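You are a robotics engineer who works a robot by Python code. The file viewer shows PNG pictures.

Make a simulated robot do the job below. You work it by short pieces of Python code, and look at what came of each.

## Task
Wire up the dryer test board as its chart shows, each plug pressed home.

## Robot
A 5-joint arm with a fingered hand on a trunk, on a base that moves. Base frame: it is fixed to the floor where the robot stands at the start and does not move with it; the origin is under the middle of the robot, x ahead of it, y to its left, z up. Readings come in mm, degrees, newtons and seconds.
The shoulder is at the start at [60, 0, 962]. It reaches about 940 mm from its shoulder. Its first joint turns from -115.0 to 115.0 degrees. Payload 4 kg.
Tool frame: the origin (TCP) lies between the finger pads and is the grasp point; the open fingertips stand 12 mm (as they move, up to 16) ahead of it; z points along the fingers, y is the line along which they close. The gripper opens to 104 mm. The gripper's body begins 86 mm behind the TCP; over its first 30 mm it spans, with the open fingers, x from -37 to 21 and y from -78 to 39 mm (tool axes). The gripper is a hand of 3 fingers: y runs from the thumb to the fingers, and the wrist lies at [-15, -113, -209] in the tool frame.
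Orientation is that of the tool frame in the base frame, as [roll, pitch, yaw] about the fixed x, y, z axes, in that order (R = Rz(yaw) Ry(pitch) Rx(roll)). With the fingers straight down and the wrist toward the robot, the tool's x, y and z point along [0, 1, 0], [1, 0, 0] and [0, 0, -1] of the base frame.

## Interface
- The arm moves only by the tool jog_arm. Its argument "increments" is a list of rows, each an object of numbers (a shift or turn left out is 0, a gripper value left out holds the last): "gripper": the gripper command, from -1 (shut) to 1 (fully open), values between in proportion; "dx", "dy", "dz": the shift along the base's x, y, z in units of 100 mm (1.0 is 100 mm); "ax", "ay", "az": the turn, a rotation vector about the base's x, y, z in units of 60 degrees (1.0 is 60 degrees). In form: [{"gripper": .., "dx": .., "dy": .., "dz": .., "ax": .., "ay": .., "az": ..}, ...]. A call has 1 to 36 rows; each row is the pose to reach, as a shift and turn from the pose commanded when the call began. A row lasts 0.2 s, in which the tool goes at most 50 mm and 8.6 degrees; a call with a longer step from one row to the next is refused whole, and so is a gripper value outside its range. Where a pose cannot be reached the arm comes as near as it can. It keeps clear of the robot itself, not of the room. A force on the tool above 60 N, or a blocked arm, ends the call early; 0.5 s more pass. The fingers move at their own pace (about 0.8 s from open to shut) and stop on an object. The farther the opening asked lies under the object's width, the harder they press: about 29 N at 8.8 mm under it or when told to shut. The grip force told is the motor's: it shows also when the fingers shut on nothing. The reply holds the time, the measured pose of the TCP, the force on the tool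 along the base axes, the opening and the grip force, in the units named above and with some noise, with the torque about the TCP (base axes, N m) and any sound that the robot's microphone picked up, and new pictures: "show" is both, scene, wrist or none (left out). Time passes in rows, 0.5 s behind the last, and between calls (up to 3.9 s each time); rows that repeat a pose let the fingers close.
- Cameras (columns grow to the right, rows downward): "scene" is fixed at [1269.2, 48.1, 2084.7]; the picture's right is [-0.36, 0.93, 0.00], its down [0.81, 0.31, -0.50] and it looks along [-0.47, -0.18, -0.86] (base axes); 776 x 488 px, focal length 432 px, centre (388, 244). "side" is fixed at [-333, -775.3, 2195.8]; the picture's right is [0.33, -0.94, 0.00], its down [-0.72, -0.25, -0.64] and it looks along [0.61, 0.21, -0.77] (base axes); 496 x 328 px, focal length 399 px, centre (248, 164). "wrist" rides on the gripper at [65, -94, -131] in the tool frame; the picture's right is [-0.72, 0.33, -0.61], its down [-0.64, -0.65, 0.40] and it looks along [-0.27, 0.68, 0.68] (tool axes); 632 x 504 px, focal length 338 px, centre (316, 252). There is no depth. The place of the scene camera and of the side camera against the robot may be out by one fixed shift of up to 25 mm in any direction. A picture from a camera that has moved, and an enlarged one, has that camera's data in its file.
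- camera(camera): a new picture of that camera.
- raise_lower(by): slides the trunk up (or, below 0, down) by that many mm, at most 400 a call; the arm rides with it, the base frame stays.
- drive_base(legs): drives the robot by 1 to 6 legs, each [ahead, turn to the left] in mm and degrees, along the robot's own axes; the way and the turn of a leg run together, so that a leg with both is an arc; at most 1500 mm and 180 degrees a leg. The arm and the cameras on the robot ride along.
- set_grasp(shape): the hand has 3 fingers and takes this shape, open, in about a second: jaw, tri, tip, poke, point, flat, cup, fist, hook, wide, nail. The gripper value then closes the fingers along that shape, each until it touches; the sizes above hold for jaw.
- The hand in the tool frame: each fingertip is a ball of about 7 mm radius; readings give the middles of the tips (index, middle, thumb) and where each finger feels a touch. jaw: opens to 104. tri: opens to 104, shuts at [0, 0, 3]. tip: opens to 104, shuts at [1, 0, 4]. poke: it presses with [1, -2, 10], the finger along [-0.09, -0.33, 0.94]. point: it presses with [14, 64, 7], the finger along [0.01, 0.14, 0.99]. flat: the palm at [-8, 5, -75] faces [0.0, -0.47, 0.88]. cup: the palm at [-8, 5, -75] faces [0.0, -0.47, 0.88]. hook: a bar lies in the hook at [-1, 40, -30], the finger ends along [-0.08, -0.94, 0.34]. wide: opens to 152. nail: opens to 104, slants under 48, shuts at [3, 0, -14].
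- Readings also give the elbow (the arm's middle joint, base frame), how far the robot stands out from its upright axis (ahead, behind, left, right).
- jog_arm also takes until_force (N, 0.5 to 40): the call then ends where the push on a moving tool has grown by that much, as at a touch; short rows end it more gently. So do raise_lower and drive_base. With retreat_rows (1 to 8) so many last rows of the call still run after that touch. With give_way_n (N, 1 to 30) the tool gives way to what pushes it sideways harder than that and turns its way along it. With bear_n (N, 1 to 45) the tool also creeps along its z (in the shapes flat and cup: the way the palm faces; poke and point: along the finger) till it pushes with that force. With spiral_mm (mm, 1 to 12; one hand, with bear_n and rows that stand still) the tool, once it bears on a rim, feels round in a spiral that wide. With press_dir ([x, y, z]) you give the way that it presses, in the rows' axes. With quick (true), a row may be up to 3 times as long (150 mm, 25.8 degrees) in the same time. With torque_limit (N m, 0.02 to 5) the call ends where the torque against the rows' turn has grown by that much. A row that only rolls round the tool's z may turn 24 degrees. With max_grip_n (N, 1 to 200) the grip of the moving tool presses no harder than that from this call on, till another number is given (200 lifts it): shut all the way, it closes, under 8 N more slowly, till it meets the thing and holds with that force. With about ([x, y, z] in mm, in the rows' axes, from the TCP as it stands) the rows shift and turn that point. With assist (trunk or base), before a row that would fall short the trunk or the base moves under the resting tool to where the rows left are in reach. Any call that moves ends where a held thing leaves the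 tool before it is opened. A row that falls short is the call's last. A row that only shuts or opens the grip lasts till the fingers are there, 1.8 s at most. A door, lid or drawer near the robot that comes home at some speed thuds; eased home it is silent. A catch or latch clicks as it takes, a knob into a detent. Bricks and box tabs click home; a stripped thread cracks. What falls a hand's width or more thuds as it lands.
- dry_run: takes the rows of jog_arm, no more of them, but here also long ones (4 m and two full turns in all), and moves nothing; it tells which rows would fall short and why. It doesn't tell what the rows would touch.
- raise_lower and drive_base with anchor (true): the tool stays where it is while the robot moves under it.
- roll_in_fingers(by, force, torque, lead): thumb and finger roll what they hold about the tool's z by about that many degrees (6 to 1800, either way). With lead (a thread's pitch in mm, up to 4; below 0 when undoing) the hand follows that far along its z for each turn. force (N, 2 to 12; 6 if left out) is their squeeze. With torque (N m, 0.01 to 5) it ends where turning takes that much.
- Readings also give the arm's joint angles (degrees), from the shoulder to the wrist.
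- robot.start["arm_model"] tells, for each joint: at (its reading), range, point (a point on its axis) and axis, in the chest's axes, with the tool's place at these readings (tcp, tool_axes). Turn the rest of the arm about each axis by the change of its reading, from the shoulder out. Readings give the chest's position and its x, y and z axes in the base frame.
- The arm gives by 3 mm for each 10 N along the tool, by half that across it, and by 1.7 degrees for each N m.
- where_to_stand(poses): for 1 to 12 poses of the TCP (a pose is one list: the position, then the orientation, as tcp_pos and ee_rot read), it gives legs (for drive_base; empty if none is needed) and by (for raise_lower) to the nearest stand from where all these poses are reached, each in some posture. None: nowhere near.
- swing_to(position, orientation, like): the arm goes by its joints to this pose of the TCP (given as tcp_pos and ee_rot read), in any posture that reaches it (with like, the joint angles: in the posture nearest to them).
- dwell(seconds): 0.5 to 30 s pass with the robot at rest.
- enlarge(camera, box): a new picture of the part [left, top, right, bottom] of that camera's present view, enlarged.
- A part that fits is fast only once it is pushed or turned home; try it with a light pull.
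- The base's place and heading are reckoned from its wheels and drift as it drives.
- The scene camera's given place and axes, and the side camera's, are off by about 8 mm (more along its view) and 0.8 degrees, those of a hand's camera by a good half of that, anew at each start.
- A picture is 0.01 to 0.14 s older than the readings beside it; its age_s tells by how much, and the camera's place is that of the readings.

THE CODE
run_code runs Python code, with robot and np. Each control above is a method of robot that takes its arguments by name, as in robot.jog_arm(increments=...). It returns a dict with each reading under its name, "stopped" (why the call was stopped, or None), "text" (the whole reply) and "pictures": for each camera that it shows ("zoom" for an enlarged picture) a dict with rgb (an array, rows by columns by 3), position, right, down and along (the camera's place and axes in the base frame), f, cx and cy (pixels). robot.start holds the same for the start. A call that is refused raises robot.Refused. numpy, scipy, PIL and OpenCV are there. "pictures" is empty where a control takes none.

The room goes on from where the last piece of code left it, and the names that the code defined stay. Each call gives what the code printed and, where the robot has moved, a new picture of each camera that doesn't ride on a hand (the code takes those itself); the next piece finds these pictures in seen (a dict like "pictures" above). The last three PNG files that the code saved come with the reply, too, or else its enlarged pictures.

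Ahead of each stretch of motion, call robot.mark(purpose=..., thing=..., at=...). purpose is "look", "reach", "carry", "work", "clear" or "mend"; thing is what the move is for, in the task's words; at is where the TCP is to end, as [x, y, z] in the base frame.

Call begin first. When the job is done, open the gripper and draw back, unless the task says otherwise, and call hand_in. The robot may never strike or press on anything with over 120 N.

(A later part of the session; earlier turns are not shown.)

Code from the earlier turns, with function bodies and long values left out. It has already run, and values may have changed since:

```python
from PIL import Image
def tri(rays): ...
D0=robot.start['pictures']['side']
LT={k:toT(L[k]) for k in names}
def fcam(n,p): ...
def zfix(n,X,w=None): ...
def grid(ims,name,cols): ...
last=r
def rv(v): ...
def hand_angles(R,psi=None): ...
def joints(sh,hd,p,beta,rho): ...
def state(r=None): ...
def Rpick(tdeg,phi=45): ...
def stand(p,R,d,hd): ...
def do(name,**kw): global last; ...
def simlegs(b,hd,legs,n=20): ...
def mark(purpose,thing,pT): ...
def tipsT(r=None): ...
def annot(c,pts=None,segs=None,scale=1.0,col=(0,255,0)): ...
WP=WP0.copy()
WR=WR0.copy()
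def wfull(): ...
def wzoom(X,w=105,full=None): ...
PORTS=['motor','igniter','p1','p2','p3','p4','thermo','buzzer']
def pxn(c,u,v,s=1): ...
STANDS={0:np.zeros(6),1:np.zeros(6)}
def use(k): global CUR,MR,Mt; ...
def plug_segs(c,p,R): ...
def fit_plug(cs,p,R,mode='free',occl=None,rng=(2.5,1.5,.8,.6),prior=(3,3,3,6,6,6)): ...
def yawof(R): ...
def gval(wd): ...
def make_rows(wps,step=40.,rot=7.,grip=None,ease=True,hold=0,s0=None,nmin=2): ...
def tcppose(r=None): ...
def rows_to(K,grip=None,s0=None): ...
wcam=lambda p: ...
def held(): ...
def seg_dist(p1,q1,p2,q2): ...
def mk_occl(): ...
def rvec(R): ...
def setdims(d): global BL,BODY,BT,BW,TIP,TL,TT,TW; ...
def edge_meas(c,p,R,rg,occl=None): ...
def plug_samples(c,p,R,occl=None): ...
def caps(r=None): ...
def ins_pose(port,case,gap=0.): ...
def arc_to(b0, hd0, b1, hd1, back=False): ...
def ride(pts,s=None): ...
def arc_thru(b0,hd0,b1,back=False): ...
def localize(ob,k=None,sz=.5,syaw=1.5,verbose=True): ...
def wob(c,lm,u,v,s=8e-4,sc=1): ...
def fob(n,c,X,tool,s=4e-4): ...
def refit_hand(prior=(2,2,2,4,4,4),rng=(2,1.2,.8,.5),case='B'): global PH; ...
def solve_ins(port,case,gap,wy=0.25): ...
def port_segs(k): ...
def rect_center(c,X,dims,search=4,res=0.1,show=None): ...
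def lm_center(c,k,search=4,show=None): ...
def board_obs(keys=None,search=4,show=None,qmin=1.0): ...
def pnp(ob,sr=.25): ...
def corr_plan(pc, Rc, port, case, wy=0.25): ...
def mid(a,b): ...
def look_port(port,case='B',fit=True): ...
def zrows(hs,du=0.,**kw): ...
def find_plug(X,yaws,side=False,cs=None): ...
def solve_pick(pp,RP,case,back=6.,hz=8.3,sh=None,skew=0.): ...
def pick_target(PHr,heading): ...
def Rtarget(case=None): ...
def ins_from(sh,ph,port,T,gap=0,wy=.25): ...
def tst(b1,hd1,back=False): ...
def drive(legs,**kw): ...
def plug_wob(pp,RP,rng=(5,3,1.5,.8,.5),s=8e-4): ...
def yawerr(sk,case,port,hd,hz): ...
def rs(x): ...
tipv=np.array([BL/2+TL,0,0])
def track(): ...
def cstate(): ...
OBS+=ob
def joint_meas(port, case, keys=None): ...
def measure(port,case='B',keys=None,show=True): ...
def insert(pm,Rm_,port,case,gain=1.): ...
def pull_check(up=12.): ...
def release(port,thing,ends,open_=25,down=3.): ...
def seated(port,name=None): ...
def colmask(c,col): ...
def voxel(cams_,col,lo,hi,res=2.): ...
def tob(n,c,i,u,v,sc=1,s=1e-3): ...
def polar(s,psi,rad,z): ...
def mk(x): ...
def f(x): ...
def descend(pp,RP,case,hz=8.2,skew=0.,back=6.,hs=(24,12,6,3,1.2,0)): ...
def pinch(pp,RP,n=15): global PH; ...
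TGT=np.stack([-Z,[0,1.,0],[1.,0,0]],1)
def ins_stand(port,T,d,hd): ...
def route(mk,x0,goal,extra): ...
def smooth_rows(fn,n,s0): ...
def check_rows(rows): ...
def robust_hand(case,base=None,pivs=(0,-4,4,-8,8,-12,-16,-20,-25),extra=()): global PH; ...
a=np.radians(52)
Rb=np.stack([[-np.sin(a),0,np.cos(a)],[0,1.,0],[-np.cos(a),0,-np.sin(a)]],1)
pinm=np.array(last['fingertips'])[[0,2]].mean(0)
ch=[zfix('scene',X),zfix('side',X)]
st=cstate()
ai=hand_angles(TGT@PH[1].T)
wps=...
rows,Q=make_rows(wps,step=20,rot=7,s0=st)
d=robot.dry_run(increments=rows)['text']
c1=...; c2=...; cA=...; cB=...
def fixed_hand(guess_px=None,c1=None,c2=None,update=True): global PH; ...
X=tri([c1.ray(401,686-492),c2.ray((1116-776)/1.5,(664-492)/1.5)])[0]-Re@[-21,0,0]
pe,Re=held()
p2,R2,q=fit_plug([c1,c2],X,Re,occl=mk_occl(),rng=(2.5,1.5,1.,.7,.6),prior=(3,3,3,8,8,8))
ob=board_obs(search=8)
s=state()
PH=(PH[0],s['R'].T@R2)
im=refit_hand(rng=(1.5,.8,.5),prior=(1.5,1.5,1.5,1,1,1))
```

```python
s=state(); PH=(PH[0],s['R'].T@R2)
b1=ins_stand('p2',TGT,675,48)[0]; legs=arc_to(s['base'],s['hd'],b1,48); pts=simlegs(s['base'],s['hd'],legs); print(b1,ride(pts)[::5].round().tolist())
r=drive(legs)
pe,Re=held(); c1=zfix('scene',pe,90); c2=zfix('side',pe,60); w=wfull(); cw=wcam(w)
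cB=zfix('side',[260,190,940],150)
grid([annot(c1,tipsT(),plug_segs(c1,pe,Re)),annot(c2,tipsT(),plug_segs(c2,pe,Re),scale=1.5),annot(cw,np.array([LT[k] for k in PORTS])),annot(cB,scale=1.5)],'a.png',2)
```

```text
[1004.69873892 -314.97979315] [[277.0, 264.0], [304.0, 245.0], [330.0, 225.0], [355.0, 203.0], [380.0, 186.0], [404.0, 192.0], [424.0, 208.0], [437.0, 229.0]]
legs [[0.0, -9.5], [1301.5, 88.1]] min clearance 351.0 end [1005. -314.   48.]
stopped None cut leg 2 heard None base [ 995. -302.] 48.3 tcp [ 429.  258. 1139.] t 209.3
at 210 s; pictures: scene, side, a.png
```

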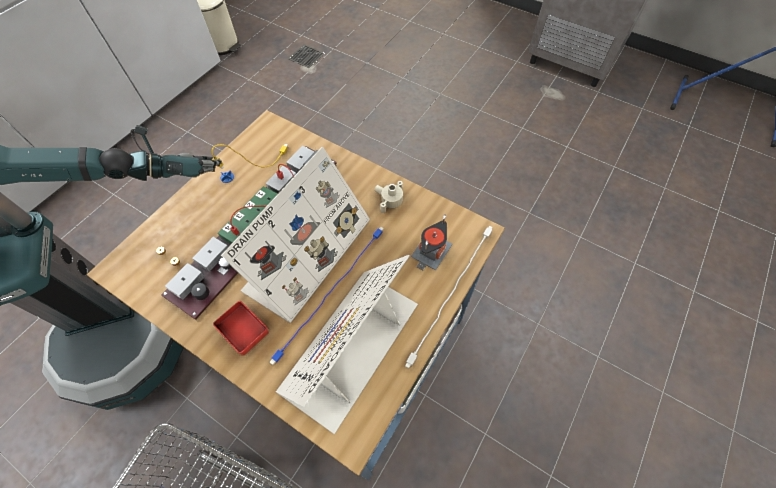

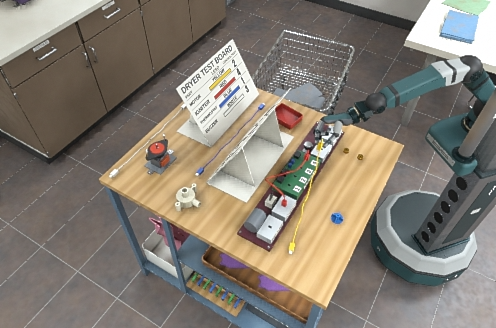

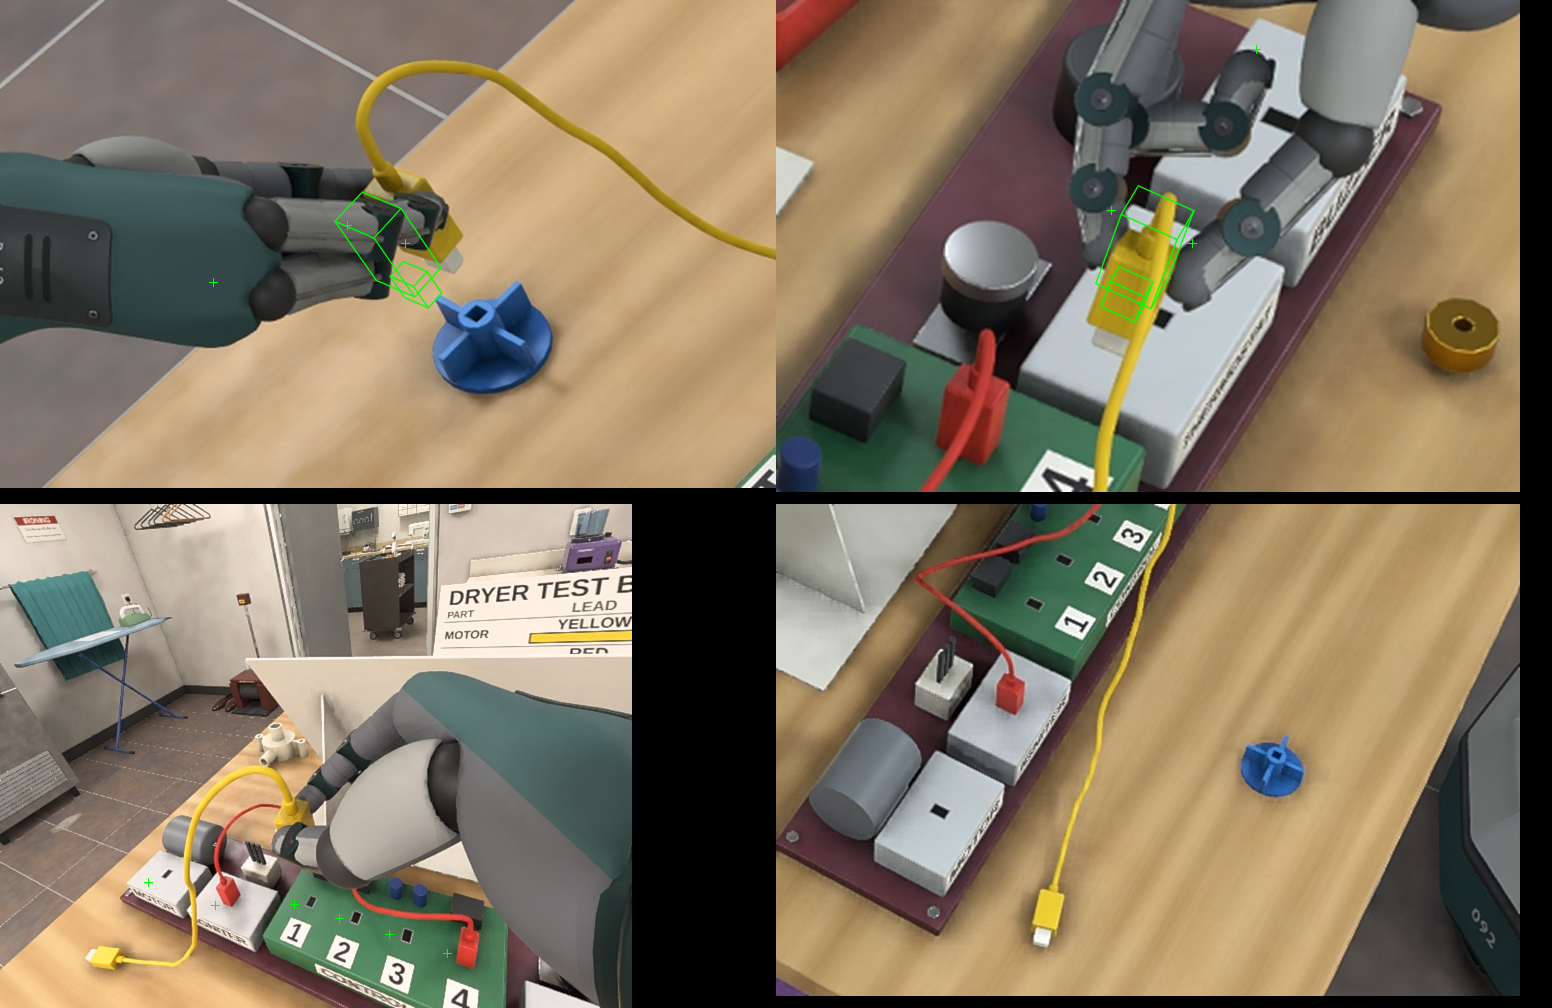

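```python
ob=[wob(cw,'motor',166,874-504,3e-3),wob(cw,'p1',311,902-504,3e-3),wob(cw,'p3',407,935-504,3e-3)]; localize(ob)
sh_=[]; ob=board_obs(search=4,show=sh_); localize(ob); OBS+=ob
def fixed_hand(pivs=(0,-4,4,-8)):
    global PH
    pe,Re=held(); c1=zfix('scene',pe-[0,0,5],64); c2=zfix('side',pe-[0,0,5],42); s=state(); oc=mk_occl(); pin=s['p']+s['R']@np.array(last['fingertips'])[[0,2]].mean(0); out=[]
    for piv in pivs:
        A=rv(s['R'][:,1]*piv); a,b,q=fit_plug([c1,c2],pin+A@(pe-pin),A@Re,occl=oc,rng=(2.5,1.5,1.,.7,.6),prior=(2,2,2,6,6,6)); out.append((q[0]*q[2]/(1+3*q[1]),a,b,q))
    _,a,b,q=max(out,key=lambda o:o[0]); print('fixed fit: shift',(a-pe).round(1),'turn',rvec(Re.T@b).round(1),q)
    PH=(s['R'].T@(a-s['p']),s['R'].T@b); print('theta',round(np.degrees(np.arctan2(abs(PH[1][0,0]),PH[1][2,0])),1),'pinch in plug',(b.T@(pin-a)).round(1))
    return [annot(c1,None,plug_segs(c1,a,b),scale=2)[240:740,520:1020],annot(c2,None,plug_segs(c2,a,b),scale=3)[240:740,500:1000]]
ims=fixed_hand(); pe,Re=held(); cz=wzoom(pe+Re@[-10,0,0],105); grid(ims+[annot(cz,None,plug_segs(cz,pe,Re))],'a.png',3)
st=state(); ph,b_,r_,e=ins_from(st['sh'],PH,'p2',TGT,0); print(st['base'],np.hypot(st['base'][0]-848,st['base'][1]),ph,b_,r_,e,joints(st['sh'],st['hd'],ph,b_,r_)[:2])
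```

```text
stand 10 [ 0.69 28.41 -0.03  3.59] sd [0.92 0.78 0.49 0.31] [('motor', [0.2, 0.6]), ('p1', [-0.1, -0.4]), ('p3', [-0.1, 0.0])]
   motor [-0.1 -0.1] 2.7;   p1 [-0.2 -0.9] 3.43;   p2 [-0.4 -1.2] 3.7;   p3 [-0.5 -1.4] 3.93;   l1 [-0.2 -0.9] 4.21;   l2 [-0.4 -1.1] 4.15;   l3 [-0.6 -1.3] 4.21;
stand 10 [ 1.54 29.33  0.43  3.82] sd [0.14 0.16 0.32 0.05] [('motor', [0.0, 0.1]), ('p1', [-0.3, 0.1]), ('p2', [0.4, -0.1]), ('p3', [0.6, -0.0]), ('l1', [-0.8, -0.3]), ('l2', [-0.3, -0.1]), ('l3', [0.3, 0.2])]
fixed fit: shift [-2.6  2.5 -1.4] turn [ 0.1 -0.2  0.2] (205, 0.08, 0.98)
theta 50.2 pinch in plug [-8.7 -2.4  3.9]
[1005.41098835 -284.05198164] 324.7518245148155 [403.10731372 323.44561222 964.62235608] 119.96104714053969 62.58344517524031 [-0.03234561  0.03163483  1.17122079] (array([-85.54975338,  59.64649341,  55.53438498,   4.78016875,
        62.58344518]), np.float64(648.9310167758588))
at 210 s; pictures: a.png
```

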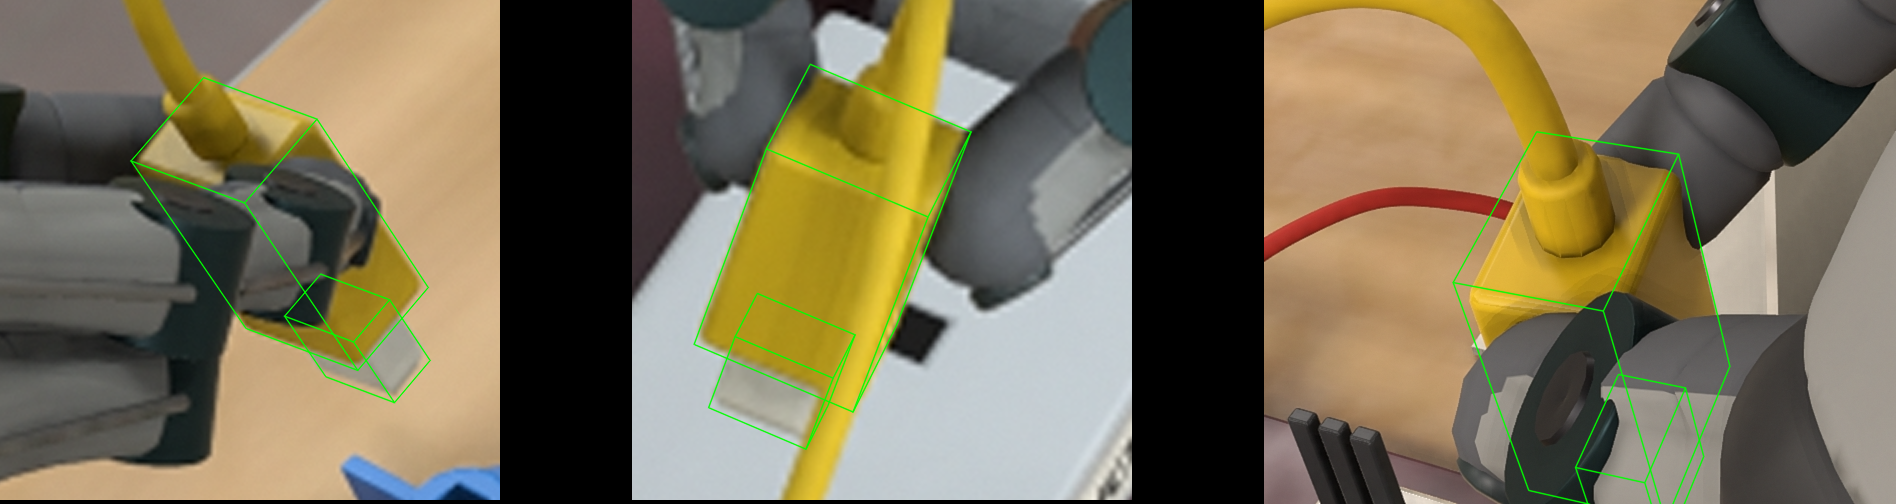

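```python
im=refit_hand(rng=(3,1.5,.8,.5),prior=(2,2,2,.5,.5,.5))
st=cstate(); ph,b_,r_,e=ins_from(st['sh'],PH,'p2',TGT,6)
mark('carry','yellow lead plug to control port 2',ph)
wps=[(ph+[3,-66,70],b_,r_),(ph+[0,-60,8],b_,r_),(ph+[0,-35,0],b_,r_),(ph,b_,r_)]
rows,Q=make_rows(wps,step=18,s0=st); print(len(rows))
r=do('jog_arm',increments=rows); print(r['stopped'],r['wrist_force'],r['finger_force'],r['fingertips'])
def measure(port,case='B',keys=None,show=True):
    global PH
    ob=board_obs(keys,search=5); tp_,tR_=pnp(ob) if ob else (state()['p'],state()['R']); pw,Rw=tp_+tR_@PH[0],tR_@PH[1]
    c1=zfix('scene',pw-[0,0,12],64); c2=zfix('side',pw-[0,0,12],42); oc=mk_occl(); s=state()
    pe,Re=held(); cz=wzoom(pe+Re@([-10,0,0] if case=='B' else [6,0,0]),105 if case=='B' else 130); cz.pos=tp_+tR_@WP; cz.R=tR_@WR
    pin=tp_+tR_@np.array(last['fingertips'])[[0,2]].mean(0); out=[]
    for ax,piv in((1,0),(1,4),(1,-4),(0,5),(0,-5),(2,5),(2,-5)):
        A=rv(tR_[:,ax]*piv); a,b,q=fit_plug([c1,c2],pin+A@(pw-pin),A@Rw,occl=oc,rng=(2.5,1.5,1.,.7,.6),prior=(2,2,2,4,4,4)); out.append((q[0]*q[2]/(1+3*q[1]),a,b,q))
    _,p2,R2,q=max(out,key=lambda o:o[0]); print('fixed: tip-port',(p2+R2@tipv-LT[port]).round(2),rvec(R2@TGT.T).round(2),q)
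    p3,R3,q=fit_plug([c1,c2,cz],p2,R2,occl=oc,rng=(2,1.2,.8,.6),prior=(2,2,2,3,3,3)); print('all:   tip-port',(p3+R3@tipv-LT[port]).round(2),rvec(R3@TGT.T).round(2),q)
    new=(tR_.T@(p3-tp_),tR_.T@R3); print('in hand: shift',(PH[1].T@(new[0]-PH[0])).round(2),'turn',rvec(PH[1].T@new[1]).round(2)); PH=new
    if show: grid([annot(c1,None,plug_segs(c1,p3,R3)+port_segs(port),scale=2)[240:740,520:1020],annot(c2,None,plug_segs(c2,p3,R3)+port_segs(port),scale=3)[240:740,500:1000],annot(cz,None,plug_segs(cz,p3,R3))],'a.png',3)
    return (p3,R3),(p2,R2),ob
ma,mf,ob=measure('p2'); w=wfull(); cB=zfix('side',[400,320,950],90); grid([w['rgb'],annot(cB,scale=1.5)],'b.png',2)
```

```text
in hand: shift [ 0.63 -0.59  0.74] turn [ 0.01 -0.04  0.04] (37, 0.05, 0.95)
15
None [-0.8, -0.1, -0.8] 22.2 [[0.9, 12.7, 2.7], [-9.6, -2.9, -58.7], [-0.4, -12.2, 1.2]]
   p1 [ 0.6 -0.7] 2.93;   l1 [ 0.8 -0.4] 3.48;   l2 [ 0.3 -0.3] 3.76;   l3 [-0.1 -0.2] 3.8;
pnp [ 0.34 -0.14  1.38 -0.05  0.02 -0.11] res 0.4
fixed: tip-port [-1.24  1.51  7.29] [-0.23  1.72  2.49] (151, 0.07, 0.94)
all:   tip-port [-1.11  1.55  7.2 ] [-0.06  1.43  2.24] (195, 0.09, 0.89)
in hand: shift [-0.08  0.12 -0.45] turn [-1.21  1.69  0.01]
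at 214 s; pictures: scene, side, a.png, b.png
```

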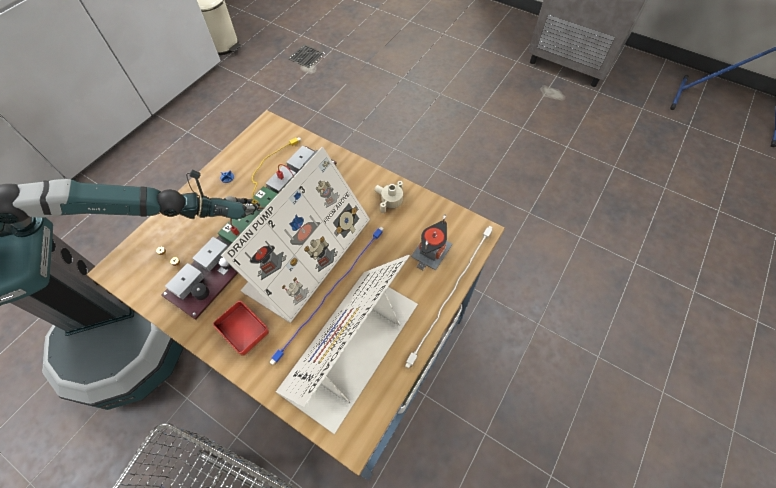

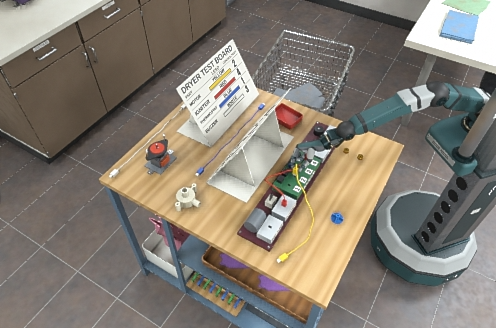

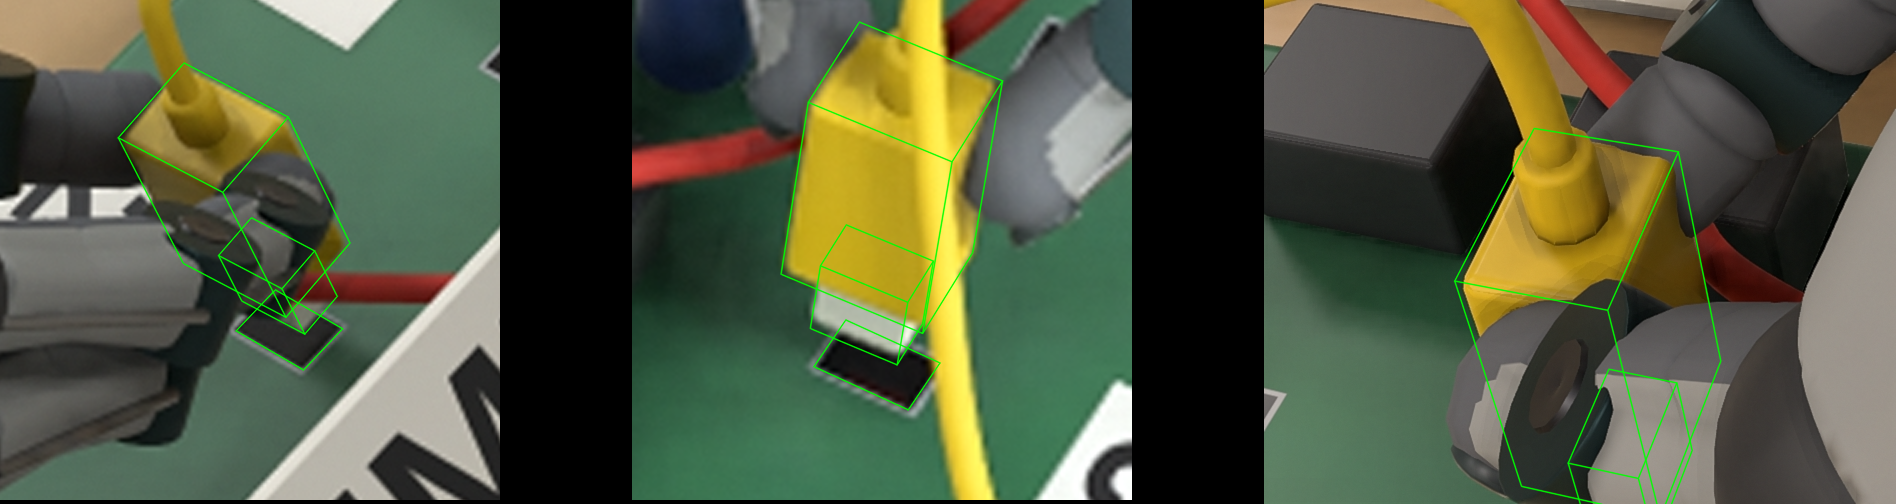

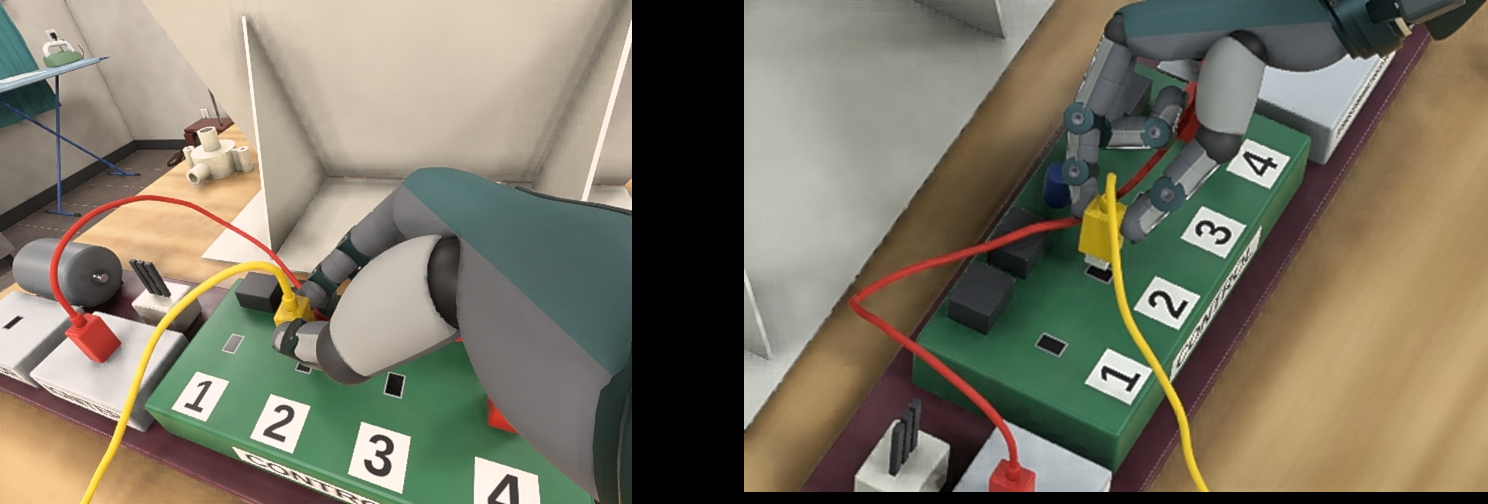

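```python
def approach(m,port,case,gap=2.2,gain=.9):
    p0_,b_,r_,e=corr_plan(*m,port,case,.3); st=state(); p0_[:2]=st['p'][:2]+gain*(p0_-st['p'])[:2]; g=st['p'][2]-p0_[2]
    hs=[(g+gap)/2,gap] if g-gap>3 else [gap]
    r=do('jog_arm',increments=rows_to([(p0_+[0,0,h],b_,r_) for h in hs])); print('approach',(p0_-st['p']).round(1),'err',e.round(1),r['wrist_force'],r['finger_force'],r['fingertips'])
mark('work','yellow lead plug into control port 2',ph-[0,0,17])
approach(mid(ma,mf),'p2','B'); ma,mf,ob=measure('p2')
```

```text
approach [ 0.3 -1.4 -7.1] err [-0.1  0.1  3.1] [-1.0, 0.3, -0.4] 22.1 [[0.9, 12.7, 2.7], [-9.6, -2.9, -58.7], [-0.4, -12.2, 1.2]]
   p1 [-0.1 -1.1] 2.84;   l1 [ 0.2 -0.9] 3.83;   l2 [-0.2 -0.7] 3.87;   l3 [-0.6 -0.5] 3.7;
pnp [ 0.85  0.31  1.17 -0.09  0.   -0.21] res 0.4
fixed: tip-port [0.06 0.76 2.55] [0.03 0.58 3.16] (145, 0.07, 0.91)
all:   tip-port [0.32 0.89 2.36] [0.34 0.06 2.62] (188, 0.11, 0.92)
in hand: shift [0.04 0.24 0.04] turn [ 0.17 -0.36  0.29]
at 215 s; pictures: scene, side, a.png
```

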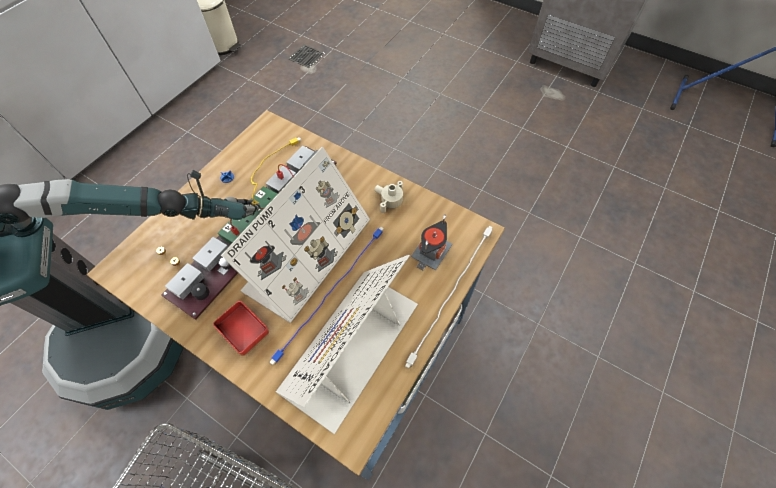

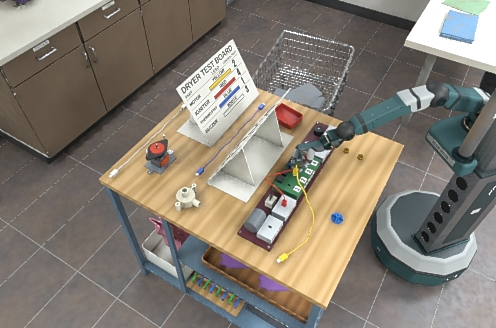

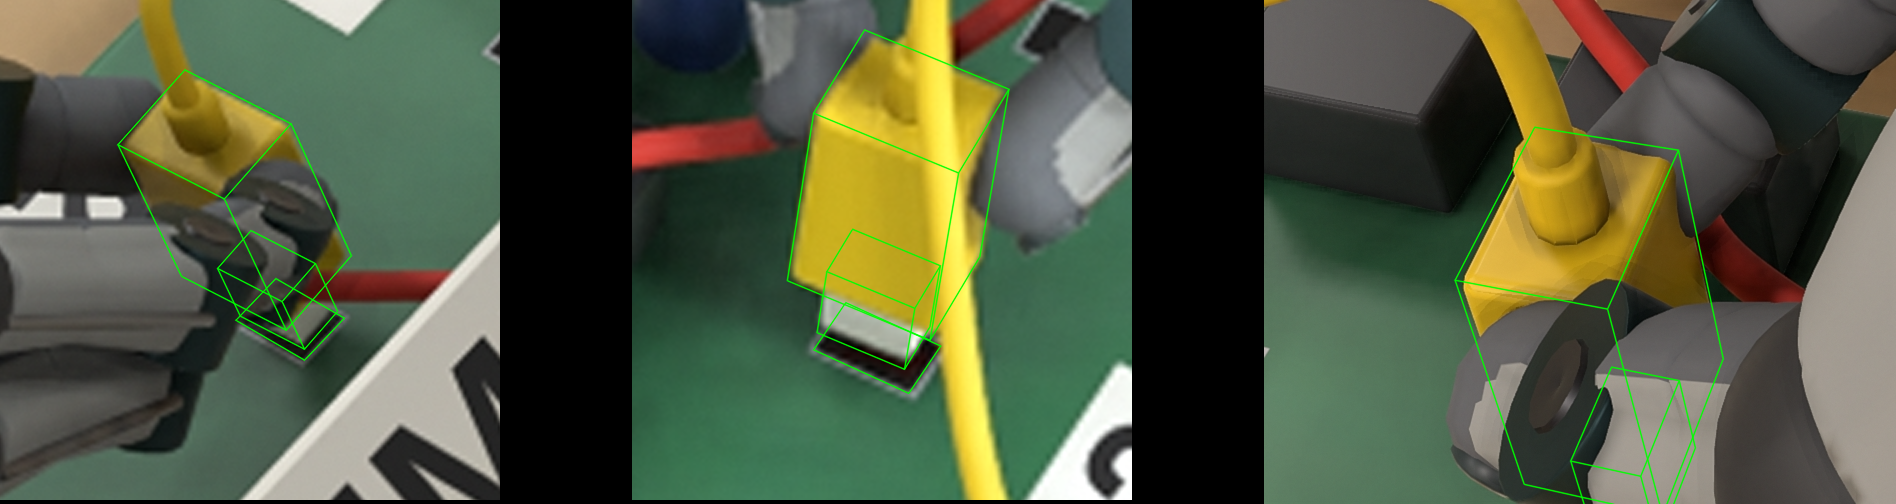

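```python
ok,p0_=insert(*mid(ma,mf),'p2','B',gain=.8)
ma,mf,ob=measure('p2'); print(last['fingertips'],last.get('touch'))
```

```text
phase 1 None [ 0.5 -0.6 -4.8] [0.2 2.6 4. ] None 21.6
phase 2 None [  1.1  -0.5 -13.7] [ 0.6  1.1 12. ] heard snap 22.1
   p1 [ 1.3 -2. ] 2.98;   l1 [ 1.6 -1.6] 3.24;   l2 [ 0.8 -1.5] 3.3;   l3 [ 0.  -1.3] 3.18;
pnp [ 0.35  0.61  2.2  -0.14  0.01 -0.15] res 0.5
fixed: tip-port [ -0.6   -0.55 -10.66] [-1.11  1.49  0.64] (141, 0.07, 0.93)
all:   tip-port [ -0.66  -0.54 -10.57] [-1.    1.5   0.27] (179, 0.07, 0.87)
in hand: shift [-2.11 -0.06 -0.62] turn [ 2.37  1.25 -1.38]
[[0.9, 12.7, 2.7], [-9.6, -2.9, -58.7], [1.6, -11.9, 2.5]] [[1.5, 11.1, 3.1], None, [2.7, -6.8, 2.4]]
at 219 s; pictures: scene, side, a.png
```

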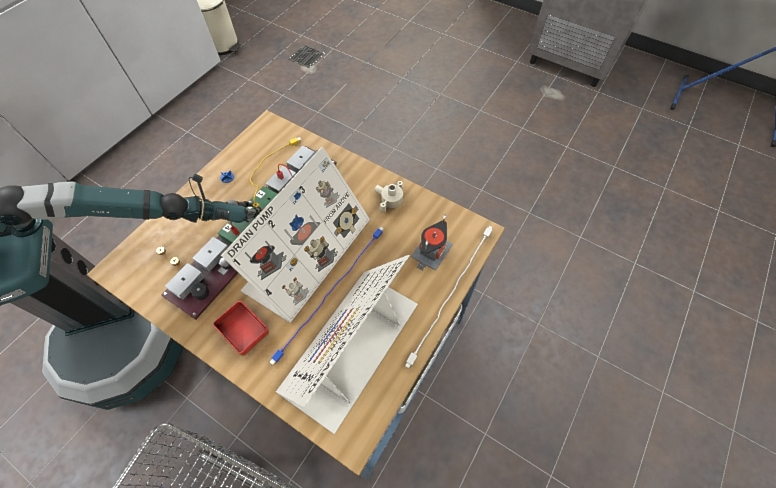

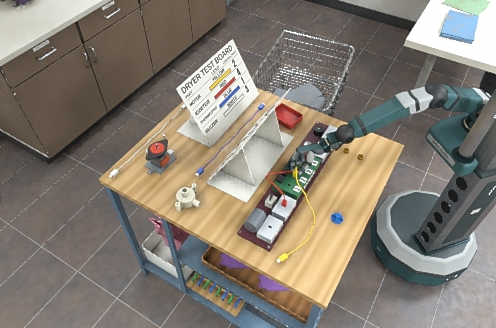

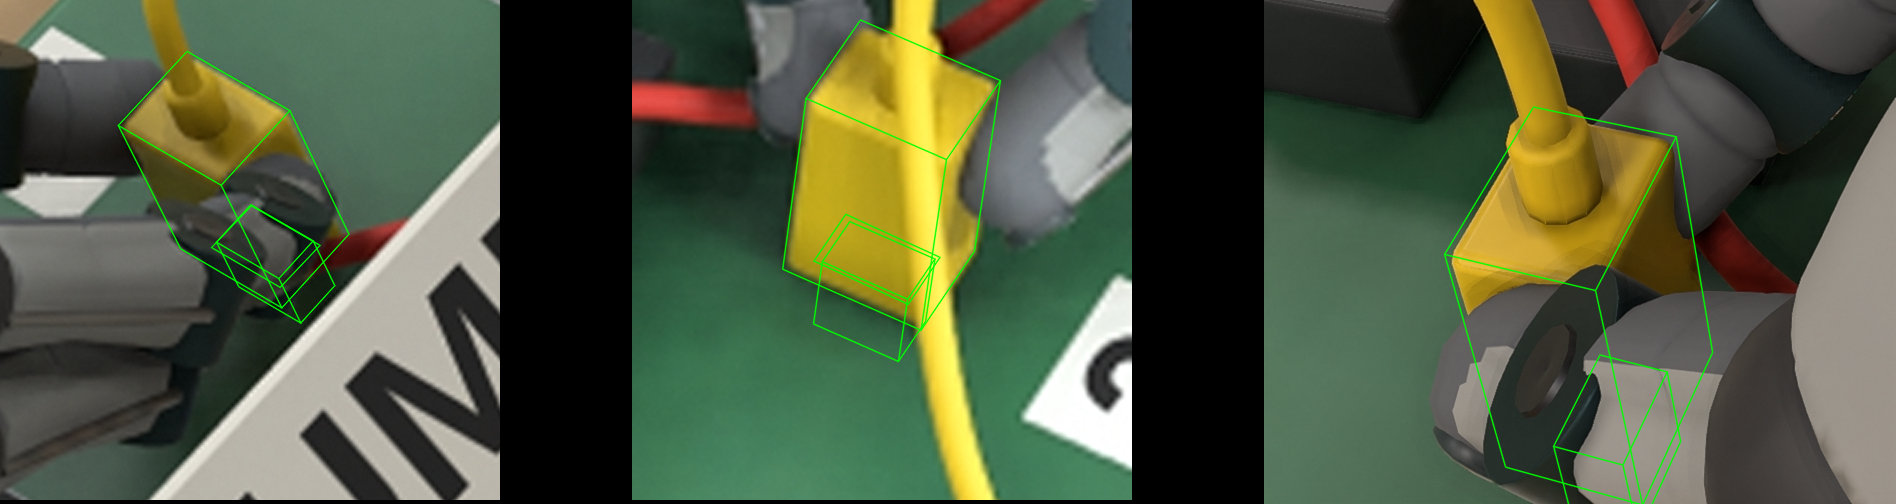

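```python
fz,dz=pull_check(12.5)
if fz<-1.2 and dz<4:
    release('p2','yellow lead plug',[(np.array([520,200,1085.]),124,59)],open_=25)
    ims=seated('p2')+seated('p4')
    cA=zfix('scene',[250,230,920],190); cB=zfix('side',[270,260,920],160); grid([annot(cA),annot(cB,scale=1.5)],'b.png',2)
    X=fcam('side',D0).onz(282.5,257.5,888); pp,RP,cs=find_plug(X,[150,160,170]); ims+=[annot(cs[0],None,plug_segs(cs[0],pp,RP))[20:470,160:610],annot(cs[1],None,plug_segs(cs[1],pp,RP),scale=1.5)[20:470,150:600]]
    grid(ims,'a.png',3)
```

```text
pull [ 0.6  0.  -3.2] rose 2.9 None
release None [-0.4, -0.1, -0.9] None 12
p2 tip-port [  0.33  -0.23 -11.07] [-0.1 -1.   3.7] (241, 0.13, 0.83)
p4 tip-port [  0.19  -0.31 -11.11] [-0.5  0.2 -0.4] (262, 0.1, 0.98)
plug [ 76.1 206.6 888. ] yaw 155.8 (307, 0.08, 0.99)
at 223 s; pictures: scene, side, b.png, a.png
```

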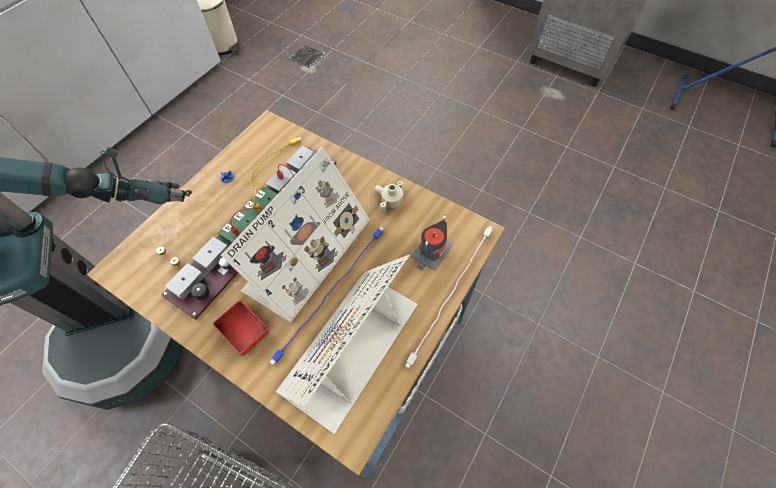

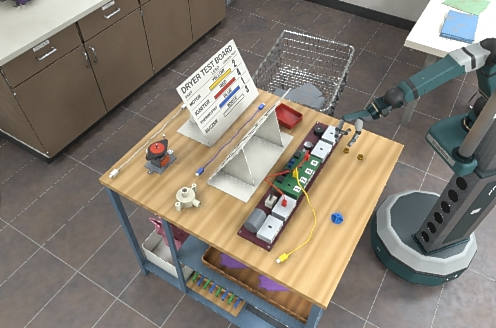

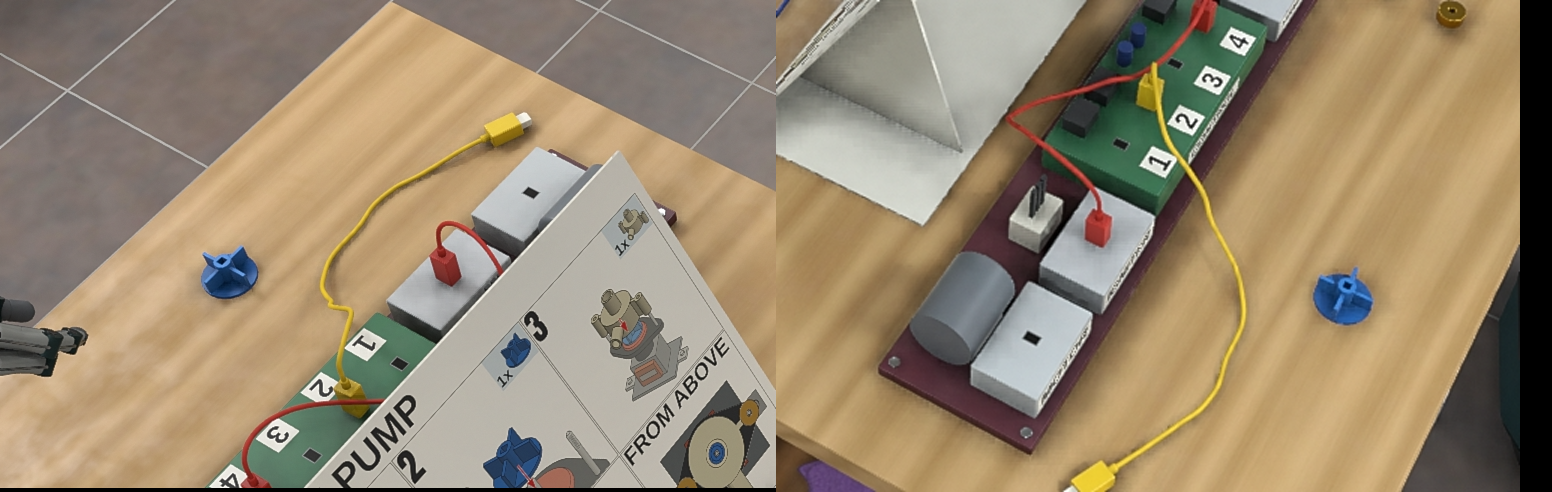

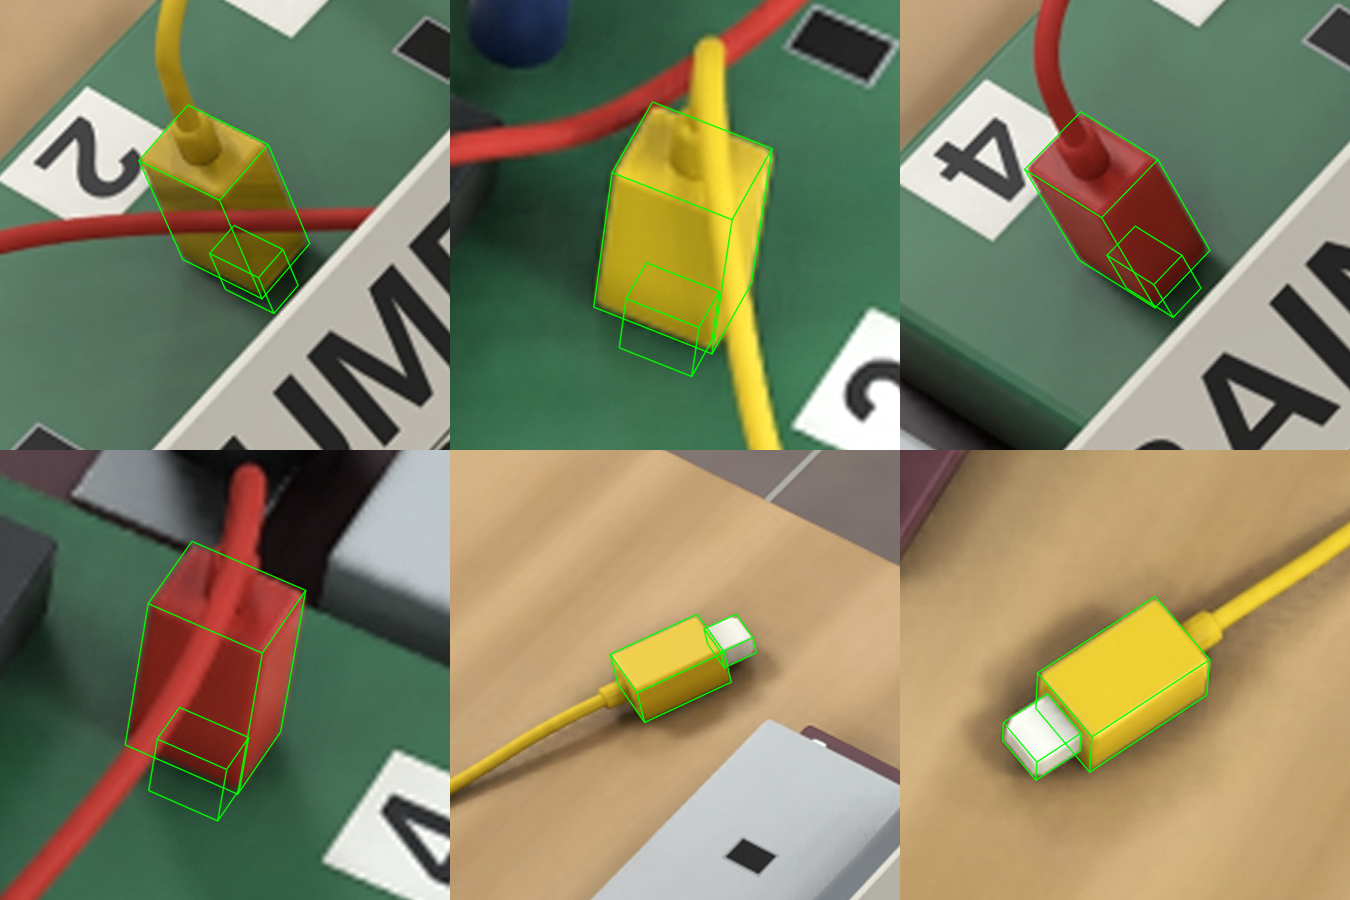

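```python
bg,sg,ag,Wg=stand(pp+RP@[-9,0,4],Rpick(yawof(RP),47),520,16); print(bg,sg,ag)
st=state(); mark('reach','yellow lead plug',pp)
legs=route(lambda x:[[x[0],x[2]-st['hd']],[x[1],16-x[2]]],[-270,-460,0],bg,lambda x,p:[(x[0]+290)*.1])
r=drive(legs)
w=wfull(); cw=wcam(w); Image.fromarray(annot(cw,np.array([LT[k] for k in PORTS+['housing']]),plug_segs(cw,pp,RP),scale=2)).save('b.png')
```

```text
[ 306.77611796 -472.02048332] [ 364.45181971 -455.48224197] (np.float64(109.96518042702175), np.float64(123.00198622220536), np.float64(60.698790394127876))
[[751.0, -407.0, 1.0], [307.0, -472.0, 16.0]] clear 331.0
hand [[534.0, 210.0], [674.0, 274.0], [781.0, 276.0], [465.0, 256.0]]
legs [[-290.0, -50.0], [-450.6, 15.4]] min clearance 331.0 end [ 307. -472.   16.]
stopped None cut None heard None base [ 291. -460.] 15.0 tcp [ 181.  217. 1088.] t 228.2
at 228 s; pictures: scene, side, b.png
```

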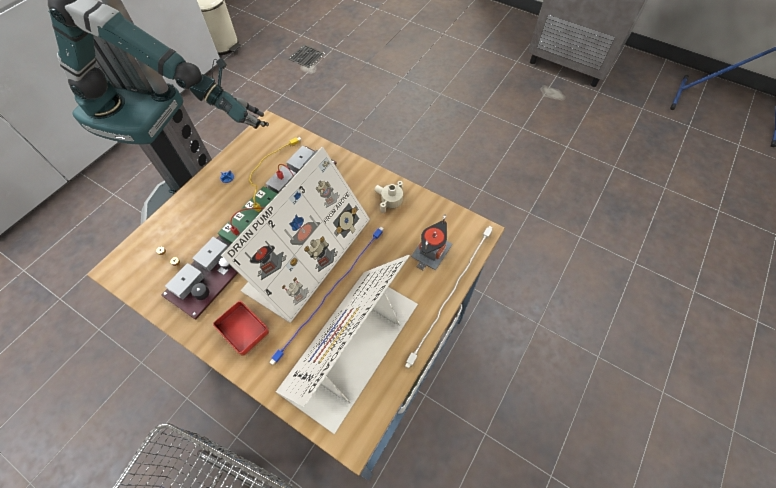

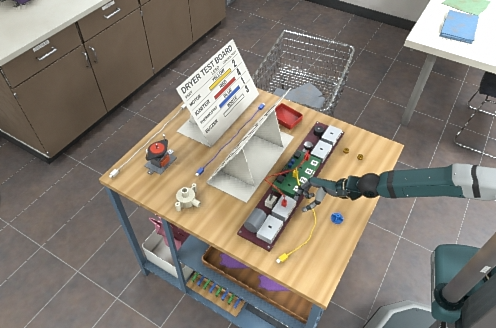

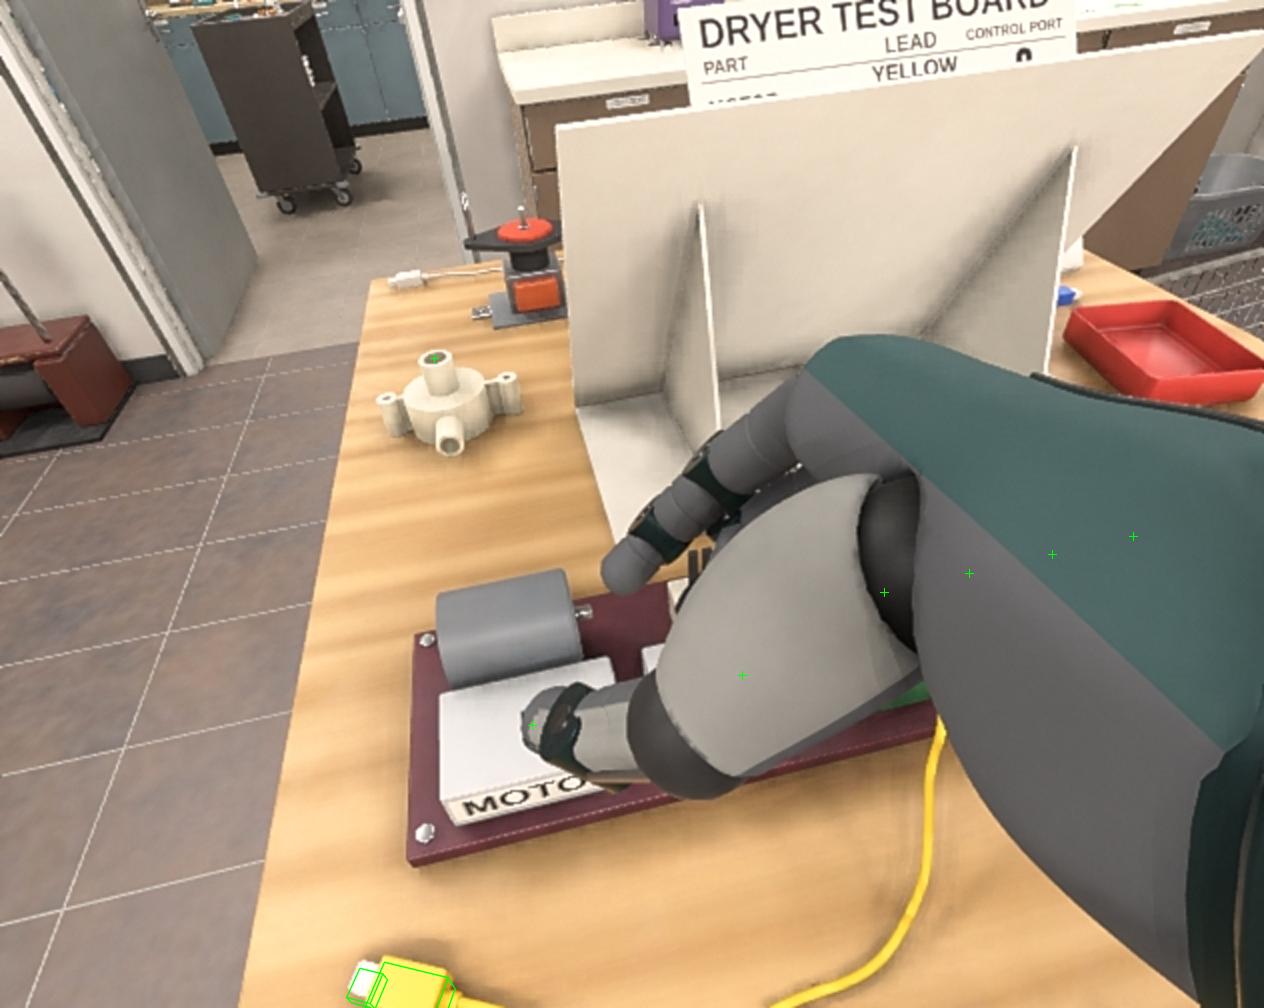

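```python
localize([wob(cw,'housing',435,357,2e-3,2),wob(cw,'screwNL',428,639,2e-3,2),dict(cam='wrist',X=np.array([82.9,268.6,LT['screwNL'][2]]),pose=tcppose(),stand=CUR,n=pxn(cw,425,832,2),s=2e-3)])
def pregrasp(pp,RP,case,hz=8.2,skew=0.,h=22,via=None,grip=30):
    st=cstate(); pg,Rg,xg,e=solve_pick(pp,RP,case,hz=hz,skew=skew); print('phi',xg.round(1),joints(st['sh'],st['hd'],pg,xg[1],xg[2])[:2])
    wps=[(np.array(v_,float),xg[1],xg[2]) for v_ in (via or [])]+[(pg-RP[:,0]*12+[0,0,h+50],xg[1],xg[2]),(pg+[0,0,h],xg[1],xg[2])]
    rows,Q=make_rows(wps,step=32,s0=st,grip=gval(grip)); d=robot.dry_run(increments=rows)['text']
    if not d.startswith('every'): print(d); return False
    r=do('jog_arm',increments=rows); print(len(rows),r['stopped'],(state()['p']-pg).round(1)); return True
def plug_offset(pp,RP):
    c=wzoom(pp,105); a,b,q=fit_plug([c],pp,RP,'flat',rng=(5,3,1.5,.8,.5),prior=(8,8,2,3,3,3),occl=mk_occl()); d=a-c.pos; d/=np.linalg.norm(d)
    a2=a+d*(pp[2]-a[2])/d[2]; print('wrist: off',(a-pp).round(1),'at table height',(a2-pp).round(1),'yaw',round(yawof(b)-yawof(RP),1),q); return (a+a2)/2-pp,annot(c,None,plug_segs(c,a,b))
if pregrasp(pp,RP,'A'):
    off,im=plug_offset(pp,RP); tp=tipsT(); c1=zfix('scene',pp+[0,0,10],64); c2=zfix('side',pp+[0,0,10],42)
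    grid([annot(c1,tp),annot(c2,tp,scale=1.5),im],'a.png',2)
```

```text
stand 11 [ 0.93 25.9   0.12  3.79] sd [0.7  1.22 0.48 0.19] [('housing', [-0.0, -0.5]), ('screwNL', [-0.2, -0.7]), ('wrist', [0.2, 0.5])]
phi [ 44.9 124.4  58.9] (array([-93.9547643 ,  43.30877801,  97.99864553, -16.87274317,
        58.89289792]), np.float64(511.8393948028282))
9 None [ 0.5 -0.6 21.9]
wrist: off [-2.2 -0.2  0.6] at table height [-2.3  0.3  0. ] yaw 0.3 (107, 0.03, 1.0)
at 230 s; pictures: scene, side, a.png
```

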